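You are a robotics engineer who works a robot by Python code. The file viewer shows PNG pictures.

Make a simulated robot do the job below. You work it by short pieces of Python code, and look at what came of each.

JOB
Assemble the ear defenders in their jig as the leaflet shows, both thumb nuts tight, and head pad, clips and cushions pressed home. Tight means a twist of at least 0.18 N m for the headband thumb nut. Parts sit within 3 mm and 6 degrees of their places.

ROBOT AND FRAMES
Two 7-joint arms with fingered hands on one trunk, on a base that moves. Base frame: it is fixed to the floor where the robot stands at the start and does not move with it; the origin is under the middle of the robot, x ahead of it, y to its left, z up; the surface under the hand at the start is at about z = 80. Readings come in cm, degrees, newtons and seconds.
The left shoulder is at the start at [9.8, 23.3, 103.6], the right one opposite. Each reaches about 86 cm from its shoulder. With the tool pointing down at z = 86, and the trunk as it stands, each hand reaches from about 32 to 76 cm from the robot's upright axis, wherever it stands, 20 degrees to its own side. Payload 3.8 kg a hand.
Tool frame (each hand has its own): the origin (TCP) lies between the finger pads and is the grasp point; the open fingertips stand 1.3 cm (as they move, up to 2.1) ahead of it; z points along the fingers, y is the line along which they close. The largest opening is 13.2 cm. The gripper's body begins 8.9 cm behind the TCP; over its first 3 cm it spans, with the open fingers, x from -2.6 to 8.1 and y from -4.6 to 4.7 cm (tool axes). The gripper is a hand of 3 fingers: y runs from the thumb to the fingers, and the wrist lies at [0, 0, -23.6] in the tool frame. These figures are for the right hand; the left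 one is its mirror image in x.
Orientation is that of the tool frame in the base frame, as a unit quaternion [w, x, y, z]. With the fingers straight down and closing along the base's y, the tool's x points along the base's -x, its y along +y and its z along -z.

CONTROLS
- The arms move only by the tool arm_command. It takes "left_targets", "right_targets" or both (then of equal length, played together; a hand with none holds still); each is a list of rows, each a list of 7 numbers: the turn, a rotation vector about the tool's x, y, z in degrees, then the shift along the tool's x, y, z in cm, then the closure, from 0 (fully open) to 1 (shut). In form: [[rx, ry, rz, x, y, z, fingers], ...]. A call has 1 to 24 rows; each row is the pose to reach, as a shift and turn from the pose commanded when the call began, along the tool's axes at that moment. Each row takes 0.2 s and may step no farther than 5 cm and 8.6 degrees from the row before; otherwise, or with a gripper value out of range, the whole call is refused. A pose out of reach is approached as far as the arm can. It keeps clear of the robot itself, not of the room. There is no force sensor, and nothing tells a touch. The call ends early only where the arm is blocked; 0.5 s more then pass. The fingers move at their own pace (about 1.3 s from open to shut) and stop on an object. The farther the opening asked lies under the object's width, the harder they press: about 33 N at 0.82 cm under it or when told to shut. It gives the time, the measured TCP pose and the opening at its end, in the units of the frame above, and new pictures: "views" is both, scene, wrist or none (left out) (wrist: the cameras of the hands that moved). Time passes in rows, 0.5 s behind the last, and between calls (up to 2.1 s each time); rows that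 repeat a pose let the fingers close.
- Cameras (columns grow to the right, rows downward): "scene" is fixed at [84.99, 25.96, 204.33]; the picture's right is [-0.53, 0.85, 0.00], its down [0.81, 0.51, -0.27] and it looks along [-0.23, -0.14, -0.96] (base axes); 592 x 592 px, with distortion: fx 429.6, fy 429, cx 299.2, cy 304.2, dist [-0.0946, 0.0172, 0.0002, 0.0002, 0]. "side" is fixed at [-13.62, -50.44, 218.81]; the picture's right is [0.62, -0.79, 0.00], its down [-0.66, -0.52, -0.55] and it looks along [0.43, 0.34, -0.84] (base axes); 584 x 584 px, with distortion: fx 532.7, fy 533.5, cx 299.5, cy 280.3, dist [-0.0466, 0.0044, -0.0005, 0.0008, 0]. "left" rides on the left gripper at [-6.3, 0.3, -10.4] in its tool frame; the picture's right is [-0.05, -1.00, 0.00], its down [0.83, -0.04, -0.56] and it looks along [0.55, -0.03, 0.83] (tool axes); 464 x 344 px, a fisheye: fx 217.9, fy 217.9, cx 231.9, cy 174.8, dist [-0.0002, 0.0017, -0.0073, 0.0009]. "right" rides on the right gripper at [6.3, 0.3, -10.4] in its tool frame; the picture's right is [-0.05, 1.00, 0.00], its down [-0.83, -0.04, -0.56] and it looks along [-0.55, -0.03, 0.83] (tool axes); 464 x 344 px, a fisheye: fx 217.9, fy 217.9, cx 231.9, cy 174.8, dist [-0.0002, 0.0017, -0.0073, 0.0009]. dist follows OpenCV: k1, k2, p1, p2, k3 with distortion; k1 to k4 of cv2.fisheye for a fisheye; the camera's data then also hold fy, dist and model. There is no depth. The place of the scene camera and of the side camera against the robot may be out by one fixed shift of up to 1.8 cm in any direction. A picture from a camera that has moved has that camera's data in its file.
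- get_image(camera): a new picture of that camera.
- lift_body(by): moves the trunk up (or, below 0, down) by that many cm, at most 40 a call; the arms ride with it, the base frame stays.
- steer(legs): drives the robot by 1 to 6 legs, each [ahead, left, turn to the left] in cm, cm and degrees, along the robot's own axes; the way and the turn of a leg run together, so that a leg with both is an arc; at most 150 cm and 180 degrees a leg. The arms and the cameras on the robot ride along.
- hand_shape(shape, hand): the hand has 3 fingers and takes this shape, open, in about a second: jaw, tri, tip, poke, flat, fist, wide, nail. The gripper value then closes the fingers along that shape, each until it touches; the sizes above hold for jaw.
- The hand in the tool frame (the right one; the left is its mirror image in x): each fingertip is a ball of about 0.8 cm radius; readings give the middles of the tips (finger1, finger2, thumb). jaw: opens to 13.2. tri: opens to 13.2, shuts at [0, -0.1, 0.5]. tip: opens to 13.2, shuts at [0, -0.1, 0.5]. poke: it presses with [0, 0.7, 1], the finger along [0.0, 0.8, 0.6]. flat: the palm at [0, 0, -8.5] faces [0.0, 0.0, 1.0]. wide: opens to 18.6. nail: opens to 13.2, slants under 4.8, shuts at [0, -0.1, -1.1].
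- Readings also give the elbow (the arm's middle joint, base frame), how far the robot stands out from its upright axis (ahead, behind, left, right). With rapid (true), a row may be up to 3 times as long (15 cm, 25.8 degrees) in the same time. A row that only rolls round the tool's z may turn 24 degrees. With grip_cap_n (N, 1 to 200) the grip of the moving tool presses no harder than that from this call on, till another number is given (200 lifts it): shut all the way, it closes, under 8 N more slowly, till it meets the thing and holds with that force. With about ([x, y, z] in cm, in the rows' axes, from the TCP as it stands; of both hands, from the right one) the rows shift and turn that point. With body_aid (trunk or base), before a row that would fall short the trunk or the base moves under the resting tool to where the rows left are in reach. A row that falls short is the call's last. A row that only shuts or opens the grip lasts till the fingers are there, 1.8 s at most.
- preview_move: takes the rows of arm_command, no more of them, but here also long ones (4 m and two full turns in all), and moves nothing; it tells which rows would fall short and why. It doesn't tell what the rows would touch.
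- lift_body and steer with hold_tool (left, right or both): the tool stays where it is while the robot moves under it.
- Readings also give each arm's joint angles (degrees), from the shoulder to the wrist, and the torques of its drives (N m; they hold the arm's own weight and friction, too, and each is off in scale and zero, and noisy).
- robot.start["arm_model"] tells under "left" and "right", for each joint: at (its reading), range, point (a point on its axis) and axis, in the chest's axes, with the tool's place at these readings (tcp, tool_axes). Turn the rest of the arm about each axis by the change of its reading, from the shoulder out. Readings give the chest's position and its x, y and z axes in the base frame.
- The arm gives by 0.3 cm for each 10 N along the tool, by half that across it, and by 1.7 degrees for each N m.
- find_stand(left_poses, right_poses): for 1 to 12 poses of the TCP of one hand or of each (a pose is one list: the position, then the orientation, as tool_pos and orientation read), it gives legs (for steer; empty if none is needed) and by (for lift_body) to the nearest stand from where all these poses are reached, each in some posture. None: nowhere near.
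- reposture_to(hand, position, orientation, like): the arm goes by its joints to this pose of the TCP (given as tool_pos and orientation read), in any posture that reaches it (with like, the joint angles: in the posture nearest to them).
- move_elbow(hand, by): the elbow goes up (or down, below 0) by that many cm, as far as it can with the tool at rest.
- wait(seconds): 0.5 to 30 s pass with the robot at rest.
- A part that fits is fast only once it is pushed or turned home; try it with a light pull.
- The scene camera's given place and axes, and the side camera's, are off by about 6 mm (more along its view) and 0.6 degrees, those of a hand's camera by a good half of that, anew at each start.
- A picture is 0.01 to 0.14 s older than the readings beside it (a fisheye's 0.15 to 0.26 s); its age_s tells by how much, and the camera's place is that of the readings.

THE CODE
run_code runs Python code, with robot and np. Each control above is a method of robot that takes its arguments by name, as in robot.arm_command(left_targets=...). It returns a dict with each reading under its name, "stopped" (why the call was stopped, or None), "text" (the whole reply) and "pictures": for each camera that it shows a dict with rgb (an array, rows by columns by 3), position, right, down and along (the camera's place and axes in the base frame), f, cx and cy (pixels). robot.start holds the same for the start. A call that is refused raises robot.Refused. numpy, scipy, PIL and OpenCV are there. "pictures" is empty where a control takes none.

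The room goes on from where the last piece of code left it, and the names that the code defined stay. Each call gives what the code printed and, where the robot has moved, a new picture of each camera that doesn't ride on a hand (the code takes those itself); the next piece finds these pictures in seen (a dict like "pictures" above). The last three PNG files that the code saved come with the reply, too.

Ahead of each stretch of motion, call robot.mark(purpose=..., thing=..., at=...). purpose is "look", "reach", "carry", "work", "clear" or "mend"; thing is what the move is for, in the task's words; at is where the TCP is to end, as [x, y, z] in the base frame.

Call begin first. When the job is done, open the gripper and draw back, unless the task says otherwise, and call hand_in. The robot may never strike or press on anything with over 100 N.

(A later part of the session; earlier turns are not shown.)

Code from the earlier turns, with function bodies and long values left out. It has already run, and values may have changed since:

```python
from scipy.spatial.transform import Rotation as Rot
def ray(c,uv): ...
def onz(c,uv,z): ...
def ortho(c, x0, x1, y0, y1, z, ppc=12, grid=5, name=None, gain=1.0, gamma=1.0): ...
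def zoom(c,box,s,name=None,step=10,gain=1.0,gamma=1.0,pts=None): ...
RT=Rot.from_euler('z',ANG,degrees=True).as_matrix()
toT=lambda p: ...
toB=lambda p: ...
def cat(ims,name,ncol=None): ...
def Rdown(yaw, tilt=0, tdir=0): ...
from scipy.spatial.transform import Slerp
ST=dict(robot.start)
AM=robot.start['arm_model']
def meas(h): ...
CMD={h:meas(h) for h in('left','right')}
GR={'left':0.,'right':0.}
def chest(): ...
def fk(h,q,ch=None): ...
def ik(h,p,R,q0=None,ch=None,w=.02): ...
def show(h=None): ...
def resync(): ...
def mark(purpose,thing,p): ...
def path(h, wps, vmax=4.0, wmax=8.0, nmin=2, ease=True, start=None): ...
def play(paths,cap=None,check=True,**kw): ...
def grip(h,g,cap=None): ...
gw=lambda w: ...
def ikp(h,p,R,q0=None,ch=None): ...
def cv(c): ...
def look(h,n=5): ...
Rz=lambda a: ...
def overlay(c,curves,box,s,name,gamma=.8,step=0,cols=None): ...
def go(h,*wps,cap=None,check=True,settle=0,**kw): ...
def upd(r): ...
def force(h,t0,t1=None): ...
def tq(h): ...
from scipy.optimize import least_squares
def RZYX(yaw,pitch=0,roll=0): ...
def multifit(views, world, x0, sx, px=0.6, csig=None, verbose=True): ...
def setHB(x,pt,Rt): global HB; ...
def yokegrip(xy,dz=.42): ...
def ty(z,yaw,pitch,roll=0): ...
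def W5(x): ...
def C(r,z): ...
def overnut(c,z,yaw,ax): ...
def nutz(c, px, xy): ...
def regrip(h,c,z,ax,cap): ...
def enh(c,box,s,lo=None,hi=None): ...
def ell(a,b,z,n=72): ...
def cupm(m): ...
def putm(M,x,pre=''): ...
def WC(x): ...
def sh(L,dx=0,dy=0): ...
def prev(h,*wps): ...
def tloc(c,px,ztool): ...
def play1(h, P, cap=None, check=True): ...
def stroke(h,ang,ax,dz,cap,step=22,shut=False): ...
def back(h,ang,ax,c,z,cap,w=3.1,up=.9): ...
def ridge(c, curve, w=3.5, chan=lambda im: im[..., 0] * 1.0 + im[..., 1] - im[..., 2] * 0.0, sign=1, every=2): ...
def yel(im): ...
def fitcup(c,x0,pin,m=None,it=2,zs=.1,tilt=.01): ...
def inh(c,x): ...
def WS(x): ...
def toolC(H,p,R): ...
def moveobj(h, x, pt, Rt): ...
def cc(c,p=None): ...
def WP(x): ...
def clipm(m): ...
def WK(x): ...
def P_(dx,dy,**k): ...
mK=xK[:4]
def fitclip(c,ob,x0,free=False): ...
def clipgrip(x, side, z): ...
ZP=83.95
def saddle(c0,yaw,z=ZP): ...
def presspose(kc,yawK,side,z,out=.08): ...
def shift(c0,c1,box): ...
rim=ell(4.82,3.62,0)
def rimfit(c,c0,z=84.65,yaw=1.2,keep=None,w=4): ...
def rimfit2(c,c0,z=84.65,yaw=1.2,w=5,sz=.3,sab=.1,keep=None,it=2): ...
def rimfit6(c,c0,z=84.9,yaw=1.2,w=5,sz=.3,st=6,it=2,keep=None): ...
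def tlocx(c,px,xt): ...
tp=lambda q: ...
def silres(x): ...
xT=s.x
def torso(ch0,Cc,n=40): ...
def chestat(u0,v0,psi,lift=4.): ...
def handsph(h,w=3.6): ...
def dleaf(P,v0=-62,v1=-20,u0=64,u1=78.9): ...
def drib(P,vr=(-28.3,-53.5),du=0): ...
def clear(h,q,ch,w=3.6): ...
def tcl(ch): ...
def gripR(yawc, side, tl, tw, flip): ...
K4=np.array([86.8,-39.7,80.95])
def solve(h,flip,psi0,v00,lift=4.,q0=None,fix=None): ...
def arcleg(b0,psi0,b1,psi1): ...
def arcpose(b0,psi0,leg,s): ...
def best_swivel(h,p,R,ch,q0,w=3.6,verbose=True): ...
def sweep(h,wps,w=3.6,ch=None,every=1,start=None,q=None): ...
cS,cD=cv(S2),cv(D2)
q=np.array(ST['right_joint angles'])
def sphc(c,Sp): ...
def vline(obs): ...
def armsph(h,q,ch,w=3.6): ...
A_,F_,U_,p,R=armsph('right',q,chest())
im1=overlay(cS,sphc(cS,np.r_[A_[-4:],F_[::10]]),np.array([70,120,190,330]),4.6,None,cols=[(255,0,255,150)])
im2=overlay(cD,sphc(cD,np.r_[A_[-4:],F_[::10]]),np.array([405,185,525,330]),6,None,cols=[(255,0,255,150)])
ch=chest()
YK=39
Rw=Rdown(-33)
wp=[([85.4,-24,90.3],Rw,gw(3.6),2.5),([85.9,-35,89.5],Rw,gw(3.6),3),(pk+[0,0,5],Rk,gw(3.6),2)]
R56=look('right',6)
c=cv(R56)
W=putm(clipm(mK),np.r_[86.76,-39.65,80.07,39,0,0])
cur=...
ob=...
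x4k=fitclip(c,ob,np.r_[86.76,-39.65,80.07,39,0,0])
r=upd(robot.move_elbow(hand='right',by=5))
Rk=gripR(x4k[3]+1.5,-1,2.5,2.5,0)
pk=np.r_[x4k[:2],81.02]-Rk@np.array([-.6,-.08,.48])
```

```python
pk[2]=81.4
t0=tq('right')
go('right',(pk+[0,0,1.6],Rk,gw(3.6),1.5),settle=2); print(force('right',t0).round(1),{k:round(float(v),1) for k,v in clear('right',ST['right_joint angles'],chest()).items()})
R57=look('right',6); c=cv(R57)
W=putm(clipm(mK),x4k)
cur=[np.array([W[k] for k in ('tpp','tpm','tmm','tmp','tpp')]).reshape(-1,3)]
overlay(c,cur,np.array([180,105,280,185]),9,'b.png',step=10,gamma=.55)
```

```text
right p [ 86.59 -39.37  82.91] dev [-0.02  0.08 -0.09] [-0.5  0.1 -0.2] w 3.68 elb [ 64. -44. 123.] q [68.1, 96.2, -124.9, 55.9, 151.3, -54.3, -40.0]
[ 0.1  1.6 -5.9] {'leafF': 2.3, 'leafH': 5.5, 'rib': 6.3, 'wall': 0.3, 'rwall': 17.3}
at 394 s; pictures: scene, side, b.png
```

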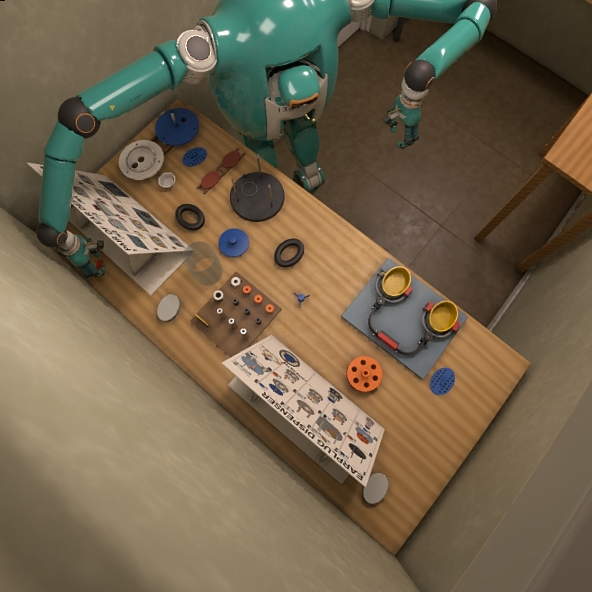

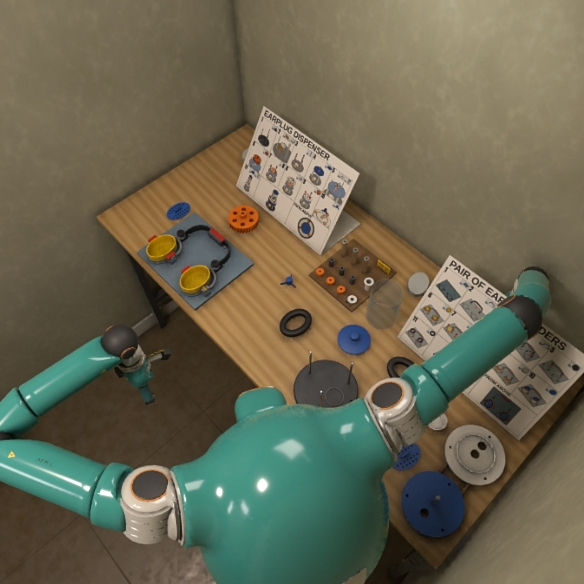

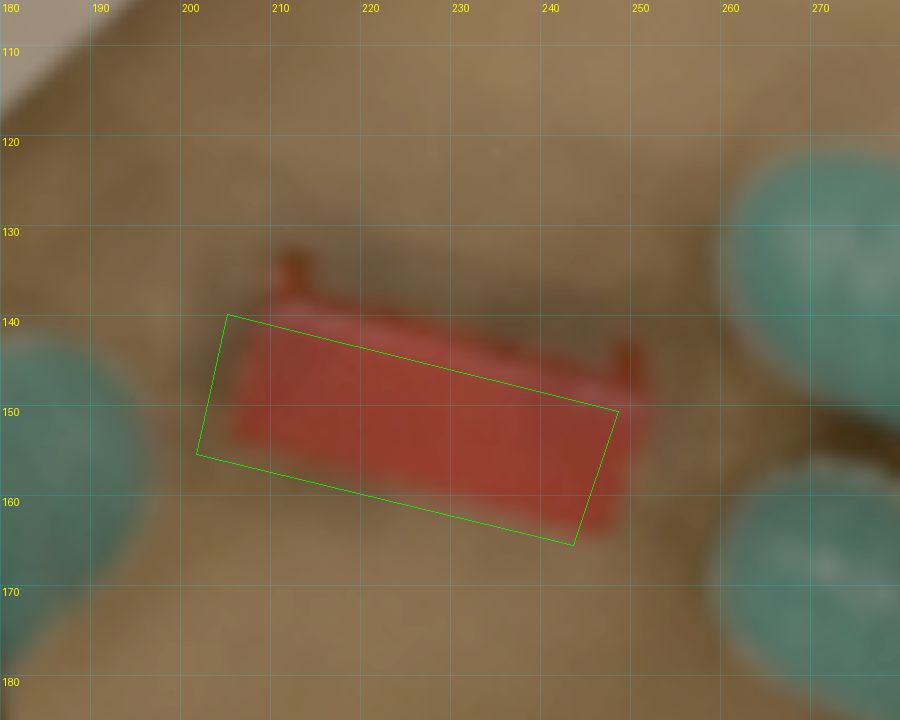

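```python
ob=[('tmp',(209.2,138.3)),('tpp',(252.6,148.8)),('tpm',(247.8,165)),('tmm',(205.3,153.6)),('bmp',(210.8,132.3)),('bpp',(251.8,143))]
x4k=fitclip(c,ob,x4k); print(x4k.round(2)); hk=inh(R57,x4k); print(hk[0].round(2))
p,R=CMD['right']
ctr=p+R@(hk[0]+hk[1]@np.array([0,0,.9])); print(ctr)
pk=np.r_[ctr[:2],0]-Rk@np.array([-.6,-.08,.48]); pk[2]=81.42; print(pk)
t0=tq('right')
go('right',(pk+[0,0,1.1],Rk,gw(3.6),1),(pk,Rk,gw(3.6),1)); print(force('right',t0).round(1),{k:round(float(v),1) for k,v in clear('right',ST['right_joint angles'],chest()).items()})
grip('right',gw(1.4),6)
R58=look('right',6); c=cv(R58)
zoom(c,np.array([180,115,280,195]),9,'b.png',step=10,gamma=.55)
```

```text
[ 87.08 -39.6   80.08  35.71  -0.    -0.  ]
[-0.53 -0.08  2.72]
[ 86.81427953 -39.79410372  81.15460791]
[ 86.41164017 -39.37499018  81.42      ]
right p [ 86.53 -39.32  81.61] dev [0.12 0.05 0.19] [-0.7  0.1 -0.3] w 3.69 elb [ 64. -45. 122.] q [62.8, 95.4, -119.6, 55.5, 151.0, -53.1, -39.9]
[0.  1.  1.5] {'leafF': 1.2, 'leafH': 5.3, 'rib': 6.0, 'wall': 0.4, 'rwall': 17.4}
right p [ 86.58 -39.31  81.61] dev [0.17 0.07 0.19] [-0.8  0.  -0.3] w 2.65 elb [ 64. -45. 122.] q [62.8, 95.5, -119.6, 55.6, 150.9, -53.0, -39.9]
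  tips [[1.22, 1.77, 0.37], [-1.13, 2.22, 0.52], [0.11, -1.97, 0.3]]
at 396 s; pictures: scene, side, b.png
```

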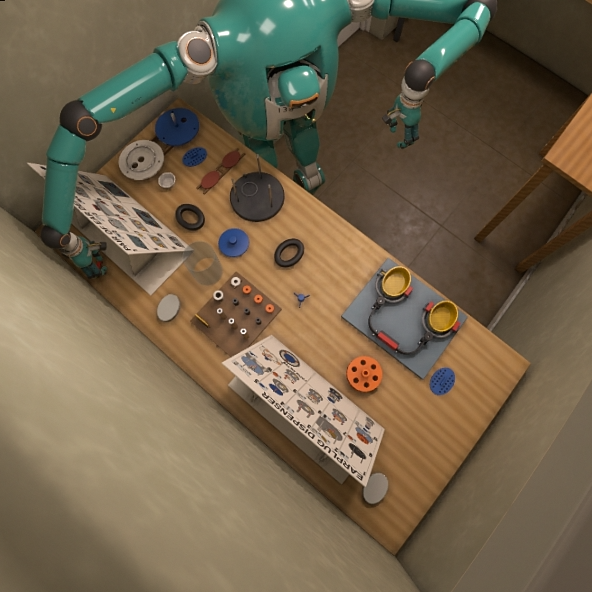

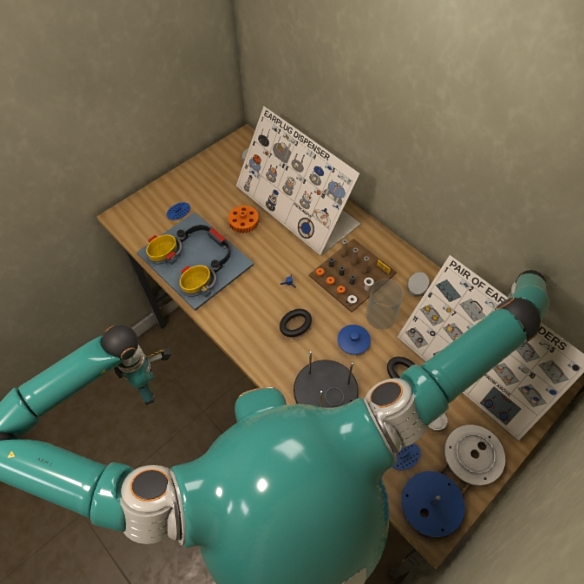

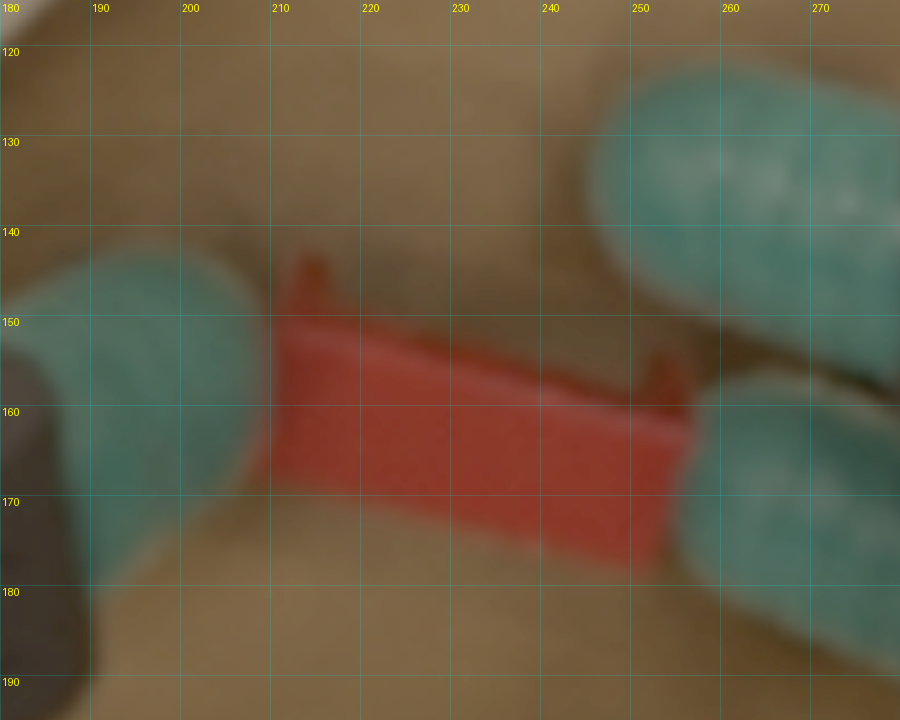

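```python
ob=[('tmp',(211,151)),('tpp',(257.5,162.3)),('tpm',(252.2,179.2)),('bmp',(213,142.7)),('bpp',(256,154))]
x=fitclip(c,ob,x4k); print(x.round(2)); HK=inh(R58,x); print(HK[0].round(2))
mark('carry','last red clip to the right cup outer saddle',[33,28.8,85])
go('right',(pk+[0,0,1],Rk,GR['right'],1),(pk+[-.2,0,5],Rk,GR['right'],2),settle=2)
R59=look('right',6); c=cv(R59)
zoom(c,np.array([180,115,280,195]),9,'b.png',step=10,gamma=.55); print(ST['right_fingertips'])
```

```text
[ 87.19 -39.66  80.08  35.52  -0.     0.  ]
[-0.72  0.12  1.41]
right p [ 86.26 -39.47  86.34] dev [ 0.05 -0.1  -0.08] [-0.5  0.2 -0.2] w 2.51 elb [ 63. -47. 125.] q [65.9, 102.5, -112.8, 60.8, 139.9, -58.3, -33.8]
[[1.23, 1.46, 0.31], [-1.27, 2.09, 0.55], [0.11, -1.97, 0.3]]
at 397 s; pictures: scene, side, b.png
```

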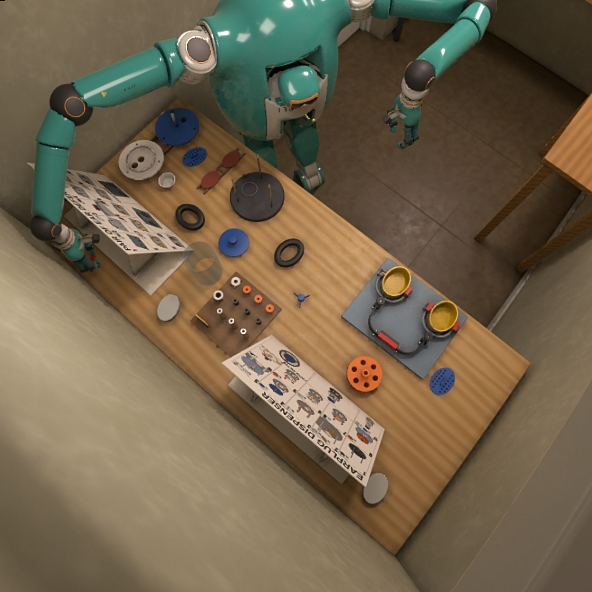

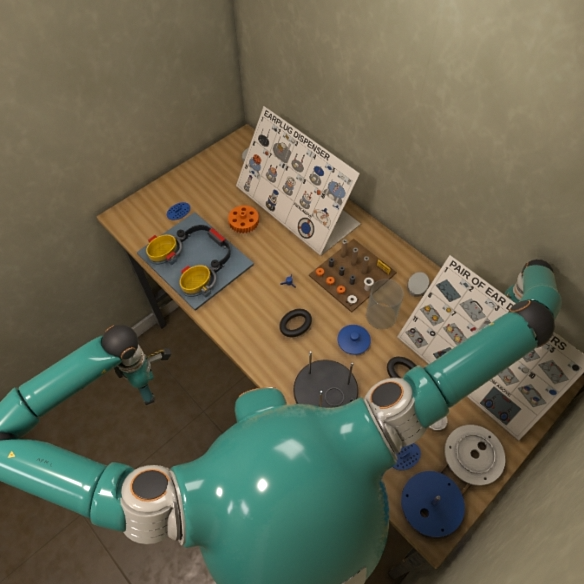

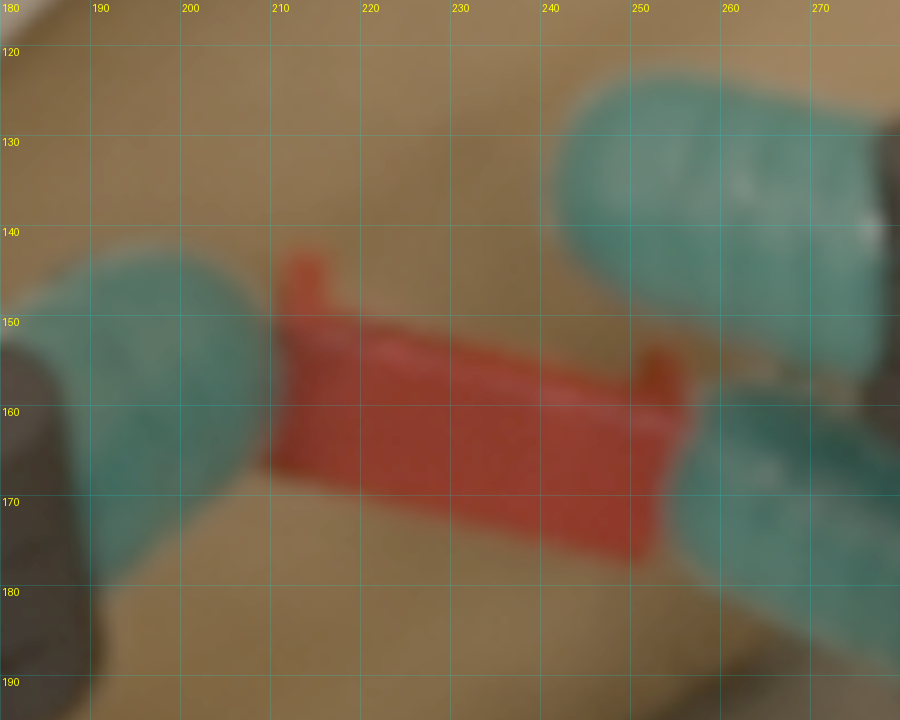

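```python
Rw=Rdown(-33); g=GR['right']
wp=[([85.9,-35,89.7],Rw,g,2.5),([85.4,-24,90.4],Rw,g,3),([84.4,-15.5,92.3],Rw,g,3),([82,-11.5,95.5],Rw,g,3),([74,-9.5,100],Rw,g,4),([60,-8,101],Rw,g,4.5)]
sweep('right',wp,every=2); print(prev('right',*wp))
def pose7(p,R): return [float(a) for a in toB(np.array(p,float))]+[float(a) for a in np.roll(Rot.from_matrix(RT@R).as_quat(),1)]
for nm,ps in (('dampers+cups',[([33,-33.5,82],Rdown(0)),([42,-33.5,82],Rdown(0)),([32.9,34.2,86],Rdown(0)),([32.5,51.2,86],Rdown(0)),([33,28.8,85],Rdown(107))]),
  ('+grille',[([33,-33.5,82],Rdown(0)),([39,-44,82],Rdown(0)),([32.9,34.2,86],Rdown(0)),([32.5,51.2,86],Rdown(0))]),
  ('foam+grille+cup',[([82,-13,82],Rdown(0)),([39,-44,82],Rdown(0)),([32.9,34.2,86],Rdown(0))])):
    r=robot.find_stand(right_poses=[pose7(*a) for a in ps]); print(nm,r['text'].replace('\n',' '))
    if r['legs'] is not None:
        b=toT(np.r_[ST['robot x, y, heading'][:2],0]); ps_=ST['robot x, y, heading'][2]+8.14
        for lg in r['legs']: b,ps_=arcpose(b,ps_,lg,1)
        print('   ->',b.round(1),round(ps_,1))
```

```text
[ 86.1 -38.5  87.5] [  69.  104. -112.   64.  135.  -59.  -30.] 0.0 el [ 63. -48. 126.] {'leafF': 5.0, 'leafH': 4.2, 'rib': 5.9, 'wall': 1.0, 'rwall': 14.1}
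[ 85.9 -34.4  89.8] [  74.  105. -109.   69.  124.  -60.  -22.] 0.0 el [ 63. -48. 127.] {'leafF': 6.0, 'leafH': 2.3, 'rib': 3.2, 'wall': 1.7, 'rwall': 14.1}
[ 85.6 -28.8  90.1] [  78.  100. -107.   67.  121.  -63.  -16.] 0.0 el [ 63. -45. 126.] {'leafF': 6.2, 'leafH': 2.0, 'rib': 3.6, 'wall': 1.9, 'rwall': 17.2}
[ 85.3 -22.9  90.5] [  80.   93. -106.   62.  120.  -66.  -12.] 0.0 el [ 64. -41. 125.] {'leafF': 6.3, 'leafH': 1.6, 'rib': 3.4, 'wall': 2.2, 'rwall': 21.2}
[ 84.7 -17.2  91.7] [  84.   86. -105.   57.  120.  -70.   -9.] 0.0 el [ 64. -37. 124.] {'leafF': 7.1, 'leafH': 1.9, 'rib': 6.6, 'wall': 2.8, 'rwall': 22.8}
[ 83.1 -12.6  94.3] [  88.   82. -105.   55.  118.  -73.   -4.] 0.0 el [ 63. -34. 125.] {'leafF': 9.8, 'leafH': 3.6, 'rib': 10.4, 'wall': 4.4, 'rwall': 22.8}
[ 78.3 -10.3  98.3] [  96.   85. -105.   68.  113.  -76.    7.] 0.0 el [ 63. -35. 128.] {'leafF': 14.1, 'leafH': 4.0, 'rib': 13.7, 'wall': 9.2, 'rwall': 22.9}
[ 70.8  -9.  100.4] [ 102.   89. -105.   86.  109.  -77.   23.] 0.0 el [ 63. -37. 130.] {'leafF': 18.0, 'leafH': 9.0, 'rib': 15.8, 'wall': 16.8, 'rwall': 22.9}
[ 62.1  -8.1 101. ] [ 106.   89. -104.  102.  107.  -77.   39.] 0.0 el [ 62. -37. 131.] {'leafF': 22.2, 'leafH': 15.2, 'rib': 16.6, 'wall': 23.7, 'rwall': 22.9}
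every row is in reach
dampers+cups legs: [[30.0, 22.5, 0.0]] by: -10.0
   -> [-0.3  4.3  0. ] 67.3
+grille legs: [[30.0, 22.5, 0.0]] by: -10.0
   -> [-0.3  4.3  0. ] 67.3
foam+grille+cup legs: [[22.5, 7.5, 0.0]] by: -10.0
   -> [10.6 -8.4  0. ] 67.3
at 397 s; pictures: scene, side
```

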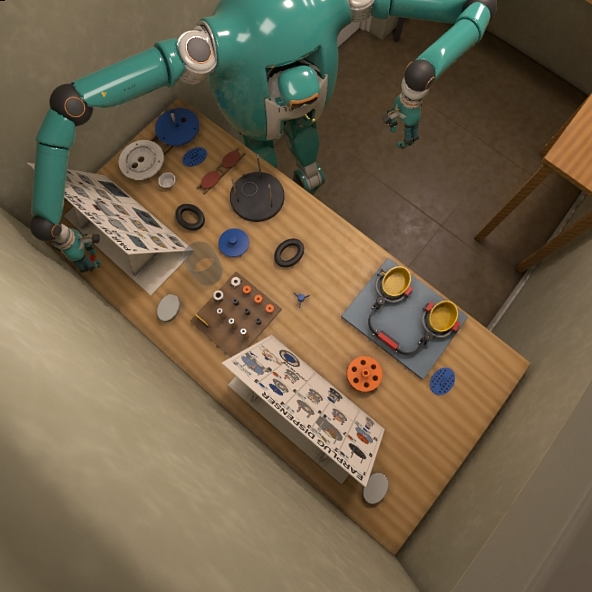

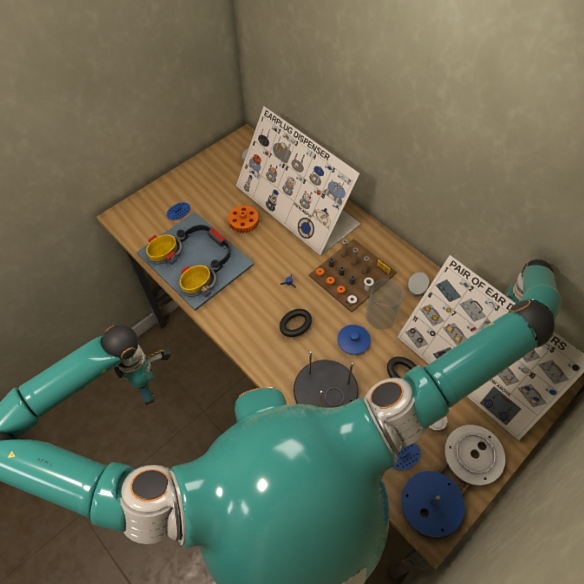

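```python
go('right',*wp,settle=1)
R60=look('right',3); zoom(cv(R60),np.array([0,0,464,344]),2,'a.png',gamma=.7,step=0)
def chestat(u0,v0,psi,lift=4.):
    pit=np.interp(lift,[-12.2,0,3.8],[31,16.9,6.6]); ah=np.interp(lift,[-12.2,0,3.8],[5.4,1.1,-2.1]); Rr=Rz(psi)
    return np.array([u0,v0,0])+Rr@np.array([ah,0,114.7+lift]),Rr@RZYX(0,pit,0)
def dtorso(P,ch):
    cen=ch[0]+ch[1]@np.array([xT[0],0,xT[1]]); L=(P[:,:3]-cen)@ch[1]; n=np.linalg.norm(L/xT[2:5],axis=1)
    return (np.linalg.norm(L,axis=1)*(1-1/n)-P[:,3]).min()
def ikpath(h,q,ch,p0,R0,p1,R1,n=8):
    sl=Slerp([0,1],Rot.from_matrix([R0,R1])); worst=0
    for s in np.linspace(0,1,n+1)[1:]:
        q,e,pts=ik(h,p0*(1-s)+p1*s,sl(s).as_matrix(),q,ch); worst=max(worst,e)
    return q,worst
tg=[('mid',[50,10,98],30),('Rm',[33.1,28.8,85],107),('mid',[48,0,100],30),('d1',[42,-33.5,82],0),('mid',[48,0,100],0),('Lcup',[32.5,51.2,86],0),('mid',[48,0,100],0),('d2',[33,-33.5,82],0),('mid',[48,0,100],0),('Rcup',[32.9,34.2,86],0),('mid',[55,0,100],0),('foam',[82.5,-13,81.4],10)]
def trial(u0,v0,psi,lift,verbose=False):
    ch=chestat(u0,v0,psi,lift); q=np.array(ST['right_joint angles']); p,R,_,_=fk('right',q,ch); out=[]; rg=np.array(AM['right']['range'])
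    for nm,pp_,yw in tg:
        R1=Rdown(yw); q,e=ikpath('right',q,ch,p,R,np.array(pp_,float),R1,5); p,R=np.array(pp_,float),R1
        A_,F_,U_,_,_=armsph('right',q,ch); dt=dtorso(np.r_[A_,F_],ch); lim=np.minimum(q-rg[:,0],rg[:,1]-q).min()
        if nm!='mid': out.append('%s e%.1f l%d t%d j4=%d'%(nm,e,lim,dt,q[3]))
        if verbose: print(nm,q.round(0),fk('right',q,ch)[2][3].round(0))
    print((u0,v0,psi,lift),np.round(tcl(ch),1)[:2],' | '.join(out))
for a in ((3,4,67,3.8),(6,4,67,3.8),(6,8,55,3.8),(6,8,55,0),(8,10,45,3.8),(8,10,45,0),(4,6,60,0)): trial(*a)
```

```text
right p [ 60.22  -7.92 101.08] dev [0.22 0.08 0.08] [-0.5  0.2  0.1] w 2.16 elb [ 62. -38. 131.] q [105.2, 89.1, -101.6, 105.4, 106.1, -76.3, 43.4]
(3, 4, 67, 3.8) [ 9.4 16.7] Rm e0.0 l21 t17 j4=122 | d1 e4.8 l0 t25 j4=126 | Lcup e19.7 l0 t25 j4=108 | d2 e4.5 l0 t7 j4=131 | Rcup e8.5 l0 t18 j4=119 | foam e0.0 l38 t35 j4=46
(6, 4, 67, 3.8) [ 6.4 14.3] Rm e0.0 l19 t15 j4=124 | d1 e5.8 l0 t23 j4=125 | Lcup e22.8 l0 t26 j4=101 | d2 e7.0 l4 t18 j4=131 | Rcup e14.8 l0 t21 j4=108 | foam e0.0 l43 t39 j4=62
(6, 8, 55, 3.8) [ 6.9 17.9] Rm e0.0 l21 t12 j4=122 | d1 e3.4 l18 t27 j4=123 | Lcup e26.4 l0 t21 j4=108 | d2 e5.6 l5 t22 j4=130 | Rcup e16.8 l0 t18 j4=113 | foam e0.0 l50 t37 j4=52
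(6, 8, 55, 0) [ 6.5 17.6] Rm e0.5 l13 t12 j4=130 | d1 e7.5 l0 t27 j4=122 | Lcup e19.8 l0 t21 j4=115 | d2 e5.4 l0 t11 j4=130 | Rcup e8.5 l0 t14 j4=126 | foam e0.0 l41 t37 j4=60
(8, 10, 45, 3.8) [ 5.7 18.7] Rm e0.0 l24 t10 j4=119 | d1 e2.8 l1 t28 j4=123 | Lcup e0.0 l26 t21 j4=55 | d2 e5.4 l2 t23 j4=131 | Rcup e1.5 l29 t13 j4=107 | foam e0.0 l19 t38 j4=50
(8, 10, 45, 0) [ 5.  18.3] Rm e0.0 l16 t9 j4=127 | d1 e5.6 l0 t28 j4=124 | Lcup e24.9 l0 t16 j4=122 | d2 e5.6 l0 t16 j4=132 | Rcup e12.9 l0 t11 j4=130 | foam e1.0 l0 t38 j4=59
(4, 6, 60, 0) [ 7.8 17.3] Rm e0.0 l13 t15 j4=130 | d1 e7.3 l0 t26 j4=123 | Lcup e17.4 l0 t24 j4=110 | d2 e4.8 l0 t10 j4=130 | Rcup e6.2 l0 t17 j4=121 | foam e0.0 l39 t36 j4=55
at 402 s; pictures: scene, side, a.png
```

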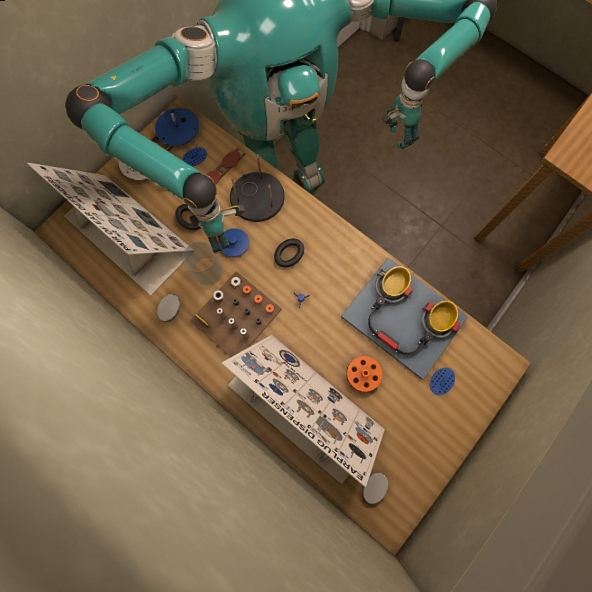

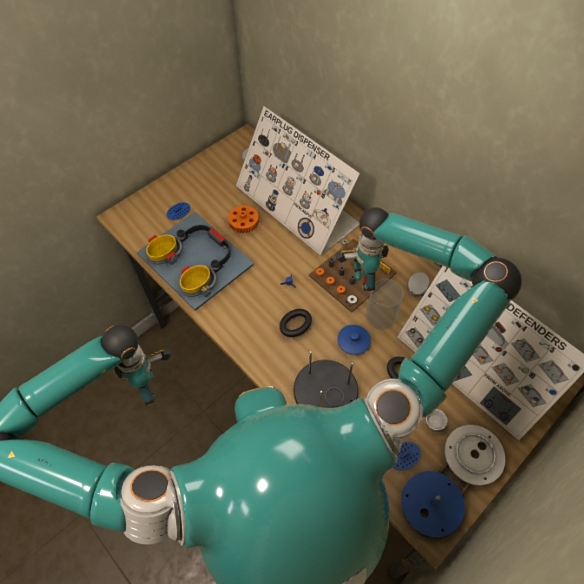

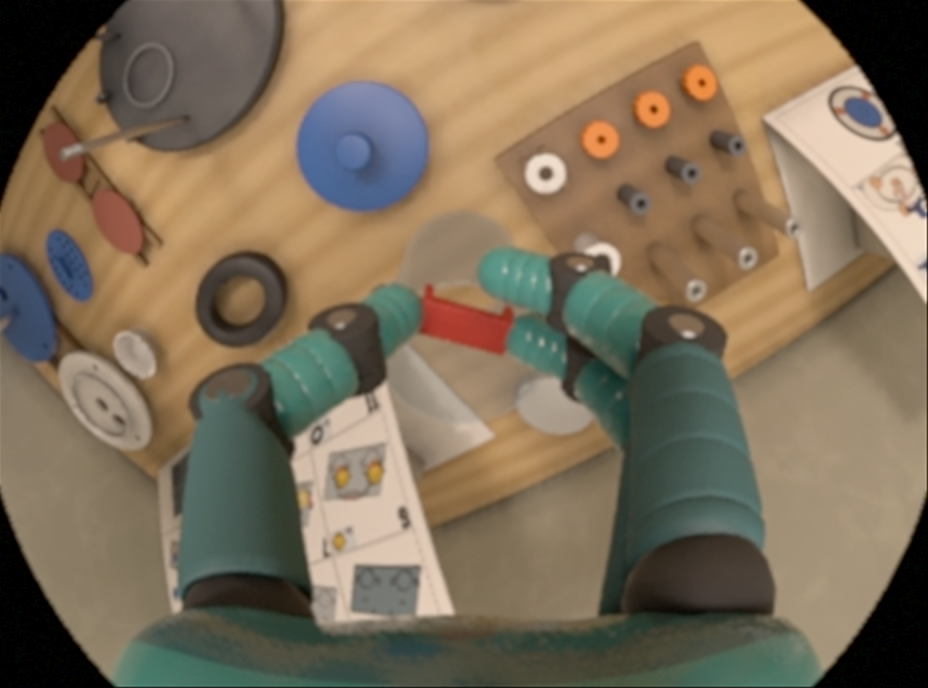

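```python
M_=[58,-3,100]
tg=[('mid',[52,18,98],30),('Rm',[33.1,28.8,85],107),('mid',[50,20,98],60),('mid',M_,20),('mid',[52,-28,98],0),('d2',[33,-33.5,82],0),('mid',[50,-25,100],0),('mid',M_,0),('mid',[50,28,97],0),('Lcup',[32.5,51.2,86],0),('mid',[50,28,97],0),('mid',M_,0),('d1',[42,-33.5,82],0),('mid',M_,0),('mid',[50,22,97],0),('Rcup',[32.9,34.2,86],0),('mid',[58,10,100],0),('foam',[82.5,-13,81.4],10)]
for a in ((9.5,12,40,3.8),(9.5,12,40,0),(10,13,35,3.8),(10,13,35,0),(8.5,11,45,0),(11,15,30,0)): trial(*a)
trial(9.5,12,40,0,True)
```

```text
(9.5, 12, 40, 3.8) [ 4.7 19.6] Rm e0.0 l23 t8 j4=120 | d2 e1.7 l0 t24 j4=130 | Lcup e0.0 l24 t18 j4=57 | d1 e0.0 l2 t29 j4=122 | Rcup e0.0 l34 t10 j4=109 | foam e0.0 l46 t37 j4=51
(9.5, 12, 40, 0) [ 3.8 19.2] Rm e0.0 l15 t7 j4=128 | d2 e6.0 l0 t24 j4=130 | Lcup e0.0 l32 t22 j4=70 | d1 e2.5 l1 t29 j4=124 | Rcup e0.0 l26 t10 j4=117 | foam e0.0 l50 t39 j4=65
(10, 13, 35, 3.8) [ 4.5 20.5] Rm e0.0 l25 t7 j4=118 | d2 e0.4 l12 t25 j4=131 | Lcup e0.0 l19 t16 j4=54 | d1 e0.0 l11 t30 j4=122 | Rcup e0.0 l36 t9 j4=107 | foam e0.0 l43 t36 j4=45
(10, 13, 35, 0) [ 3.8 20.1] Rm e0.0 l17 t6 j4=126 | d2 e5.4 l0 t25 j4=130 | Lcup e0.0 l27 t20 j4=67 | d1 e1.3 l1 t30 j4=124 | Rcup e0.0 l20 t9 j4=115 | foam e0.0 l44 t38 j4=61
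(8.5, 11, 45, 0) [ 4.5 18.8] Rm e0.0 l13 t8 j4=130 | d2 e6.4 l0 t23 j4=130 | Lcup e0.0 l38 t24 j4=73 | d1 e3.7 l1 t28 j4=123 | Rcup e0.0 l24 t11 j4=119 | foam e0.0 l39 t39 j4=65
(11, 15, 30, 0) [ 3.3 21.5] Rm e0.0 l16 t4 j4=127 | d2 e4.1 l3 t26 j4=129 | Lcup e0.0 l24 t18 j4=69 | d1 e0.0 l1 t31 j4=122 | Rcup e0.0 l19 t6 j4=116 | foam e0.0 l39 t37 j4=59
mid [116.  85. -90. 131. 105. -79. -12.] [ 58. -11. 126.]
Rm [109.  38. -94. 129.  83. -71. -43.] [ 57.  14. 119.]
mid [116.  80. -89. 131. 105. -79. -37.] [ 59.  -8. 127.]
mid [113. 128. -92. 133. 106. -87. -42.] [ 44. -30. 124.]
mid [  28.  147.  -90.  109.  164.  -46. -119.] [ 40. -21. 139.]
d2 [  56.  147. -147.  130.  164.   -4. -153.] [ 34. -28. 135.]
mid [ 83. 147. -90. 118. 114. -81. -64.] [ 34. -31. 130.]
mid [108. 128. -87. 133. 107. -86. -22.] [ 44. -29. 125.]
mid [113.  65. -85. 118. 103. -81.  25.] [ 60.   0. 125.]
Lcup [112.  10. -89.  70.  97. -76.  33.] [ 46.  25. 116.]
mid [113.  65. -85. 118. 103. -81.  25.] [ 60.   0. 125.]
mid [109. 128. -88. 133. 107. -86. -22.] [ 44. -30. 125.]
d1 [  57.  145. -134.  124.  135.  -12. -115.] [ 35. -28. 134.]
mid [ 79. 130. -64. 133. 113. -77. -26.] [ 43. -28. 129.]
mid [ 94.  72. -63. 128.  99. -92.  27.] [ 61.  -6. 119.]
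Rcup [ 95.  31. -76. 117.  80. -89.  56.] [ 56.  15. 111.]
mid [ 89. 101. -61. 128. 107. -88.  -0.] [ 55. -20. 124.]
foam [ 63.  95. -78.  65. 114. -63. -79.] [ 56. -20. 117.]
(9.5, 12, 40, 0) [ 3.8 19.2] Rm e0.0 l15 t7 j4=128 | d2 e6.0 l0 t24 j4=130 | Lcup e0.0 l32 t22 j4=70 | d1 e2.5 l1 t29 j4=124 | Rcup e0.0 l26 t10 j4=117 | foam e0.0 l50 t39 j4=65
at 402 s; pictures: none, as the robot has not moved
```

```python
tg=[('mid',[52,18,98],30),('Rm',[33.1,28.8,85],107),('mid',[50,20,98],60),('mid',[56,-3,98],20),('mid',[48,-30,97],0),('d2',[33,-33.5,82],0),('mid',[48,-27,98],0),('mid',[56,-3,98],0),('mid',[50,28,95],0),('Lcup',[32.5,51.2,86],0),('mid',[50,28,95],0),('mid',[56,-3,98],0),('mid',[50,-28,95],0),('d1',[42,-33.5,82],0),('mid',[50,-28,95],0),('mid',[56,-3,98],0),('mid',[50,22,95],0),('Rcup',[32.9,34.2,86],0),('mid',[58,10,100],0),('foam',[82.5,-13,81.4],10),('mid',[58,-10,100],0),('grille',[39,-44,81.5],0)]
for a in ((11,14,30,3.8),(11,15,27,3.8),(11.5,16,24,3.8),(10.5,14,30,3.8),(12,17,20,3.8)): trial(*a)
b0=toT(np.r_[ST['robot x, y, heading'][:2],0]); psi0=ST['robot x, y, heading'][2]+8.14
leg=arcleg(b0,psi0,[11,15],27); print(leg)
for s in np.linspace(0,1,7):
    b,ps=arcpose(b0,psi0,leg,s); ch=chestat(b[0],b[1],ps,3.8)
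    rel=lambda p:(b+Rz(ps-psi0)@(np.array(p)-b0)).round(0)
    print(b[:2].round(1),round(ps),np.round(tcl(ch),1),'Rh',rel(meas('right')[0]),'Re',rel(toT(ST['right_elbow'])),'Lh',rel(meas('left')[0]),'Le',rel(toT(ST['left_elbow'])))
```

```text
(11, 14, 30, 3.8) [ 3.9 21.1] Rm e0.0 l25 t5 j4=118 | d2 e0.1 l12 t26 j4=131 | Lcup e0.0 l14 t14 j4=53 | d1 e0.0 l14 t31 j4=121 | Rcup e0.0 l32 t8 j4=106 | foam e0.0 l39 t35 j4=41 | grille e0.0 l1 t35 j4=102
(11, 15, 27, 3.8) [ 4.1 22. ] Rm e0.0 l25 t5 j4=118 | d2 e0.0 l3 t27 j4=127 | Lcup e0.0 l13 t14 j4=54 | d1 e0.0 l15 t32 j4=120 | Rcup e0.0 l35 t7 j4=106 | foam e0.0 l31 t34 j4=33 | grille e0.0 l2 t36 j4=100
(11.5, 16, 24, 3.8) [ 3.7 22.7] Rm e0.0 l25 t4 j4=118 | d2 e0.0 l0 t28 j4=126 | Lcup e0.0 l11 t14 j4=55 | d1 e0.0 l15 t33 j4=118 | Rcup e0.0 l36 t6 j4=107 | foam e0.0 l24 t33 j4=26 | grille e0.0 l3 t36 j4=99
(10.5, 14, 30, 3.8) [ 4.4 21.4] Rm e0.0 l26 t6 j4=117 | d2 e0.0 l9 t26 j4=129 | Lcup e0.0 l14 t14 j4=52 | d1 e0.0 l15 t31 j4=121 | Rcup e0.0 l32 t8 j4=106 | foam e0.0 l36 t34 j4=38 | grille e0.0 l1 t36 j4=101
(12, 17, 20, 3.8) [ 3.4 23.6] Rm e0.0 l25 t3 j4=118 | d2 e0.0 l0 t29 j4=124 | Lcup e0.0 l9 t13 j4=55 | d1 e0.0 l12 t34 j4=116 | Rcup e0.0 l36 t4 j4=107 | foam e0.3 l9 t30 j4=11 | grille e0.0 l3 t37 j4=97
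[36.71822764026679, 31.08744450166284, -40.34]
[  8.9 -32.1] 67 [ 3.5  7.8 11.6] Rh [ 60.  -8. 101.] Re [ 62. -38. 131.] Lh [ 2.  8. 98.] Le [-28.   7. 122.]
[  6.9 -24.3] 61 [ 5.7  6.9 19.5] Rh [ 61.  -6. 101.] Re [ 59. -36. 131.] Lh [ 4. 17. 98.] Le [-25.  19. 122.]
[  5.9 -16.4] 54 [ 7.1  7.6 27.6] Rh [ 61.  -5. 101.] Re [ 57. -34. 131.] Lh [ 8. 25. 98.] Le [-21.  30. 122.]
[ 5.8 -8.3] 47 [ 7.8  9.7 35.8] Rh [ 62.  -3. 101.] Re [ 54. -32. 131.] Lh [13. 32. 98.] Le [-16.  41. 122.]
[ 6.6 -0.4] 40 [ 7.5 13.1 44. ] Rh [ 63.  -2. 101.] Re [ 52. -30. 131.] Lh [18. 39. 98.] Le [ -9.  51. 122.]
[8.3 7.4] 34 [ 6.3 17.2 52.1] Rh [ 64.  -1. 101.] Re [ 50. -27. 131.] Lh [25. 45. 98.] Le [ -1.  60. 122.]
[11. 15.] 27 [ 4.1 22.  60. ] Rh [ 66.   0. 101.] Re [ 48. -24. 131.] Lh [31. 50. 98.] Le [  8.  69. 122.]
at 402 s; pictures: none, as the robot has not moved
```

```python
leg=arcleg(b0,psi0,[10.8,14.5],29); print(leg)
mark('carry','last red clip to the right cup outer saddle',[33,28.8,85])
r=upd(robot.steer(legs=[leg])); resync(); show(); print(tcl(chest()))
R61=look('right',6); c=cv(R61); L101=look('left',3)
zoom(c,np.array([180,115,280,195]),9,'b.png',step=10,gamma=.55)
ortho(cv(L101),25,52,25,60,84.5,ppc=26,grid=1,gamma=.7,name='a.png')
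```

```text
[36.66474855811108, 30.19274313203129, -38.34]
left p [29.78 50.76 98.04] dev [0. 0. 0.] [0. 0. 0.] w 3.66 elb [  6.  68. 122.] q [75.1, 74.8, -60.9, 128.5, -86.0, 89.6, -107.7]
right p [ 65.78   1.88 101.15] dev [0. 0. 0.] [0. 0. 0.] w 2.16 elb [ 50. -23. 131.] q [105.3, 89.2, -101.6, 105.4, 106.1, -76.4, 43.3]
base [10.7 14.4] 20.9 chest [  8.9  13.5 118.4] [0.9287, 0.3552, -0.1065] [-48.4, -0.3] t 405.4
(np.float64(3.947152059309836), np.float64(21.46230789812212), np.float64(59.444079394510496))
at 405 s; pictures: scene, side, b.png, a.png
```

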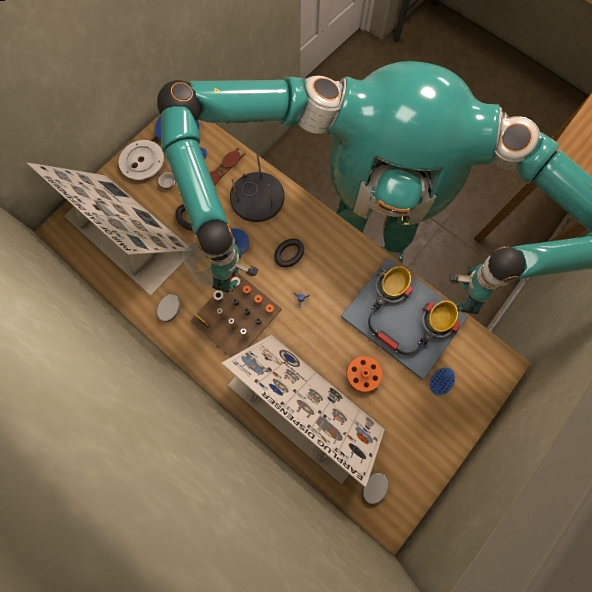

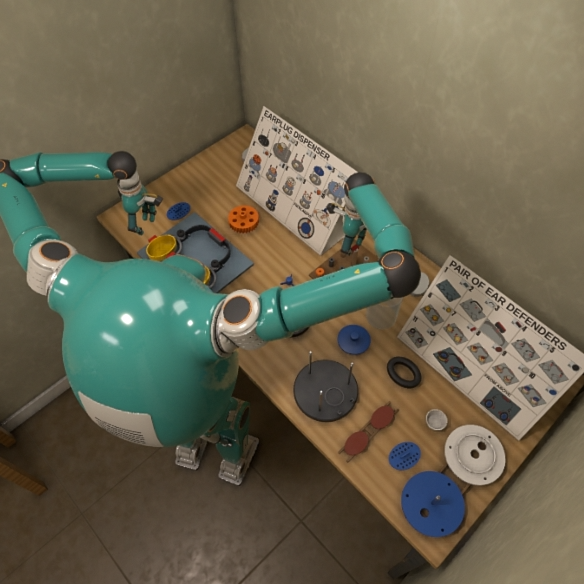

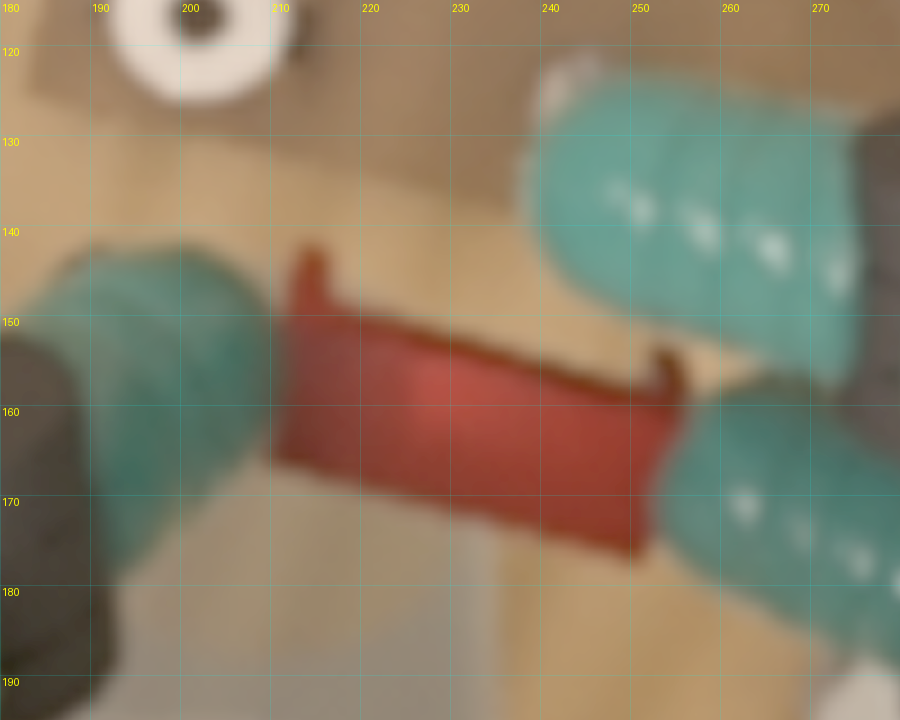

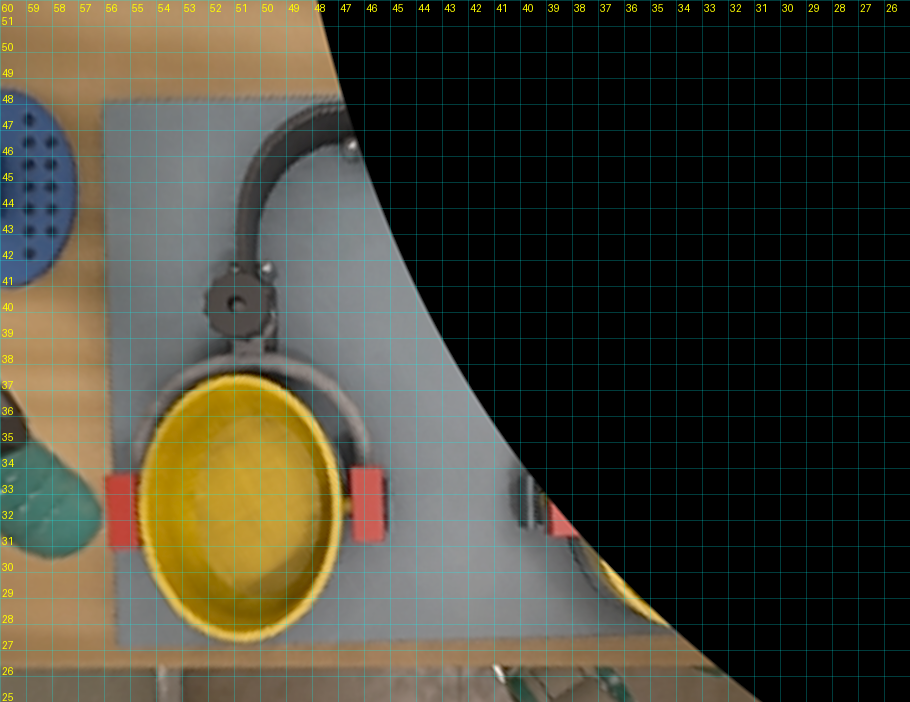

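```python
def fitinh(cpic,ob,H0,s=(1,1,.04,15,3,3)):
    # fit the clip in the tool frame, near its last place there
    p,R=cpic['tool']; M=clipm(mK)
    wf=lambda z:{k:((np.array(v)@(H0[1]@RZYX(*z[3:6])).T+z[:3])@R.T+p).reshape(-1,3) for k,v in M.items()}
    z=multifit([(cv(cpic),ob)],wf,np.r_[H0[0],0,0,0],s,csig=[[1e-3]*6],verbose=False)[0]; print('in hand',z.round(2))
    return z[:3],H0[1]@RZYX(*z[3:6])
ob=[('tpp',(256.6,161.5)),('tpm',(251.5,177.8)),('tmm',(209.3,166)),('bmp',(213,142)),('bpp',(256,153.5))]
HK=fitinh(R61,ob,HK)
ph,Rh=toolC(HK,[32.85,29.2,ZP+.9],Rz(181.2)); print(ph,Rh.round(2))
g=GR['right']; Rn=CMD['right'][1]
PR=path('right',[([55,17,98],Rdown(20),g,4),(ph+[4,-1,6],Rdown(85),g,4),(ph+[0,0,1.5],Rh,g,3),(ph,Rh,g,1.2)]); PR+=[PR[-1]]*2
PL=path('left',[([18,62,100],Rdown(-45),GR['left'],2)])
ikp('left',[18,62,100],Rdown(-45))
play({'right':PR,'left':PL}); show()
R62=look('right',6); c=cv(R62)
p,R=R62['tool']; Mk=clipm(mK); Wk={k:(np.array(v)@HK[1].T+HK[0])@R.T+p for k,v in Mk.items()}
cur=[np.array([Wk[k] for k in ('tpp','tpm','tmm','tmp','tpp')]),np.array([Wk[k] for k in ('bpp','bpm','bmm','bmp','bpp')])]+list(saddle([32.85,29.2],1.2).values())+[rim@Rz(1.2).T+[32.75,34.0,84.85]]
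overlay(c,cur,np.array([180,110,290,200]),8,'a.png',step=10,gamma=.6)
overlay(c,cur,np.array([100,60,380,330]),3.4,'b.png',gamma=.6)
```

```text
in hand [-0.66  0.11  1.42 -0.23 -0.47  0.45]
[33.11695851 28.67270301 86.30640361] [[ 0.33 -0.94  0.04]
 [-0.94 -0.33 -0.04]
 [ 0.05 -0.03 -1.  ]]
ik [  70.  109.  -65.  131.  -77.   78. -124.] 0.0 elbow [-11.  65. 129.] wrist [ 18.  62. 124.]
left p [18.03 62.22 99.79] dev [ 0.03  0.22 -0.21] [-0.7 -0.6  0.1] w 3.66 elb [-12.  64. 129.] q [62.7, 109.6, -57.5, 131.1, -76.7, 76.6, -124.9]
right p [33.18 28.86 86.71] dev [0.06 0.19 0.4 ] [ 0.8 -0.2 -0.1] w 2.05 elb [ 52.  11. 123.] q [101.3, 24.4, -97.6, 118.7, 83.6, -69.2, -55.3]
base [10.7 14.4] 20.9 chest [  9.1  13.4 118.4] [0.9284, 0.3548, -0.1102] [-48.4, -0.3] t 412.3
at 412 s; pictures: scene, side, a.png, b.png
```

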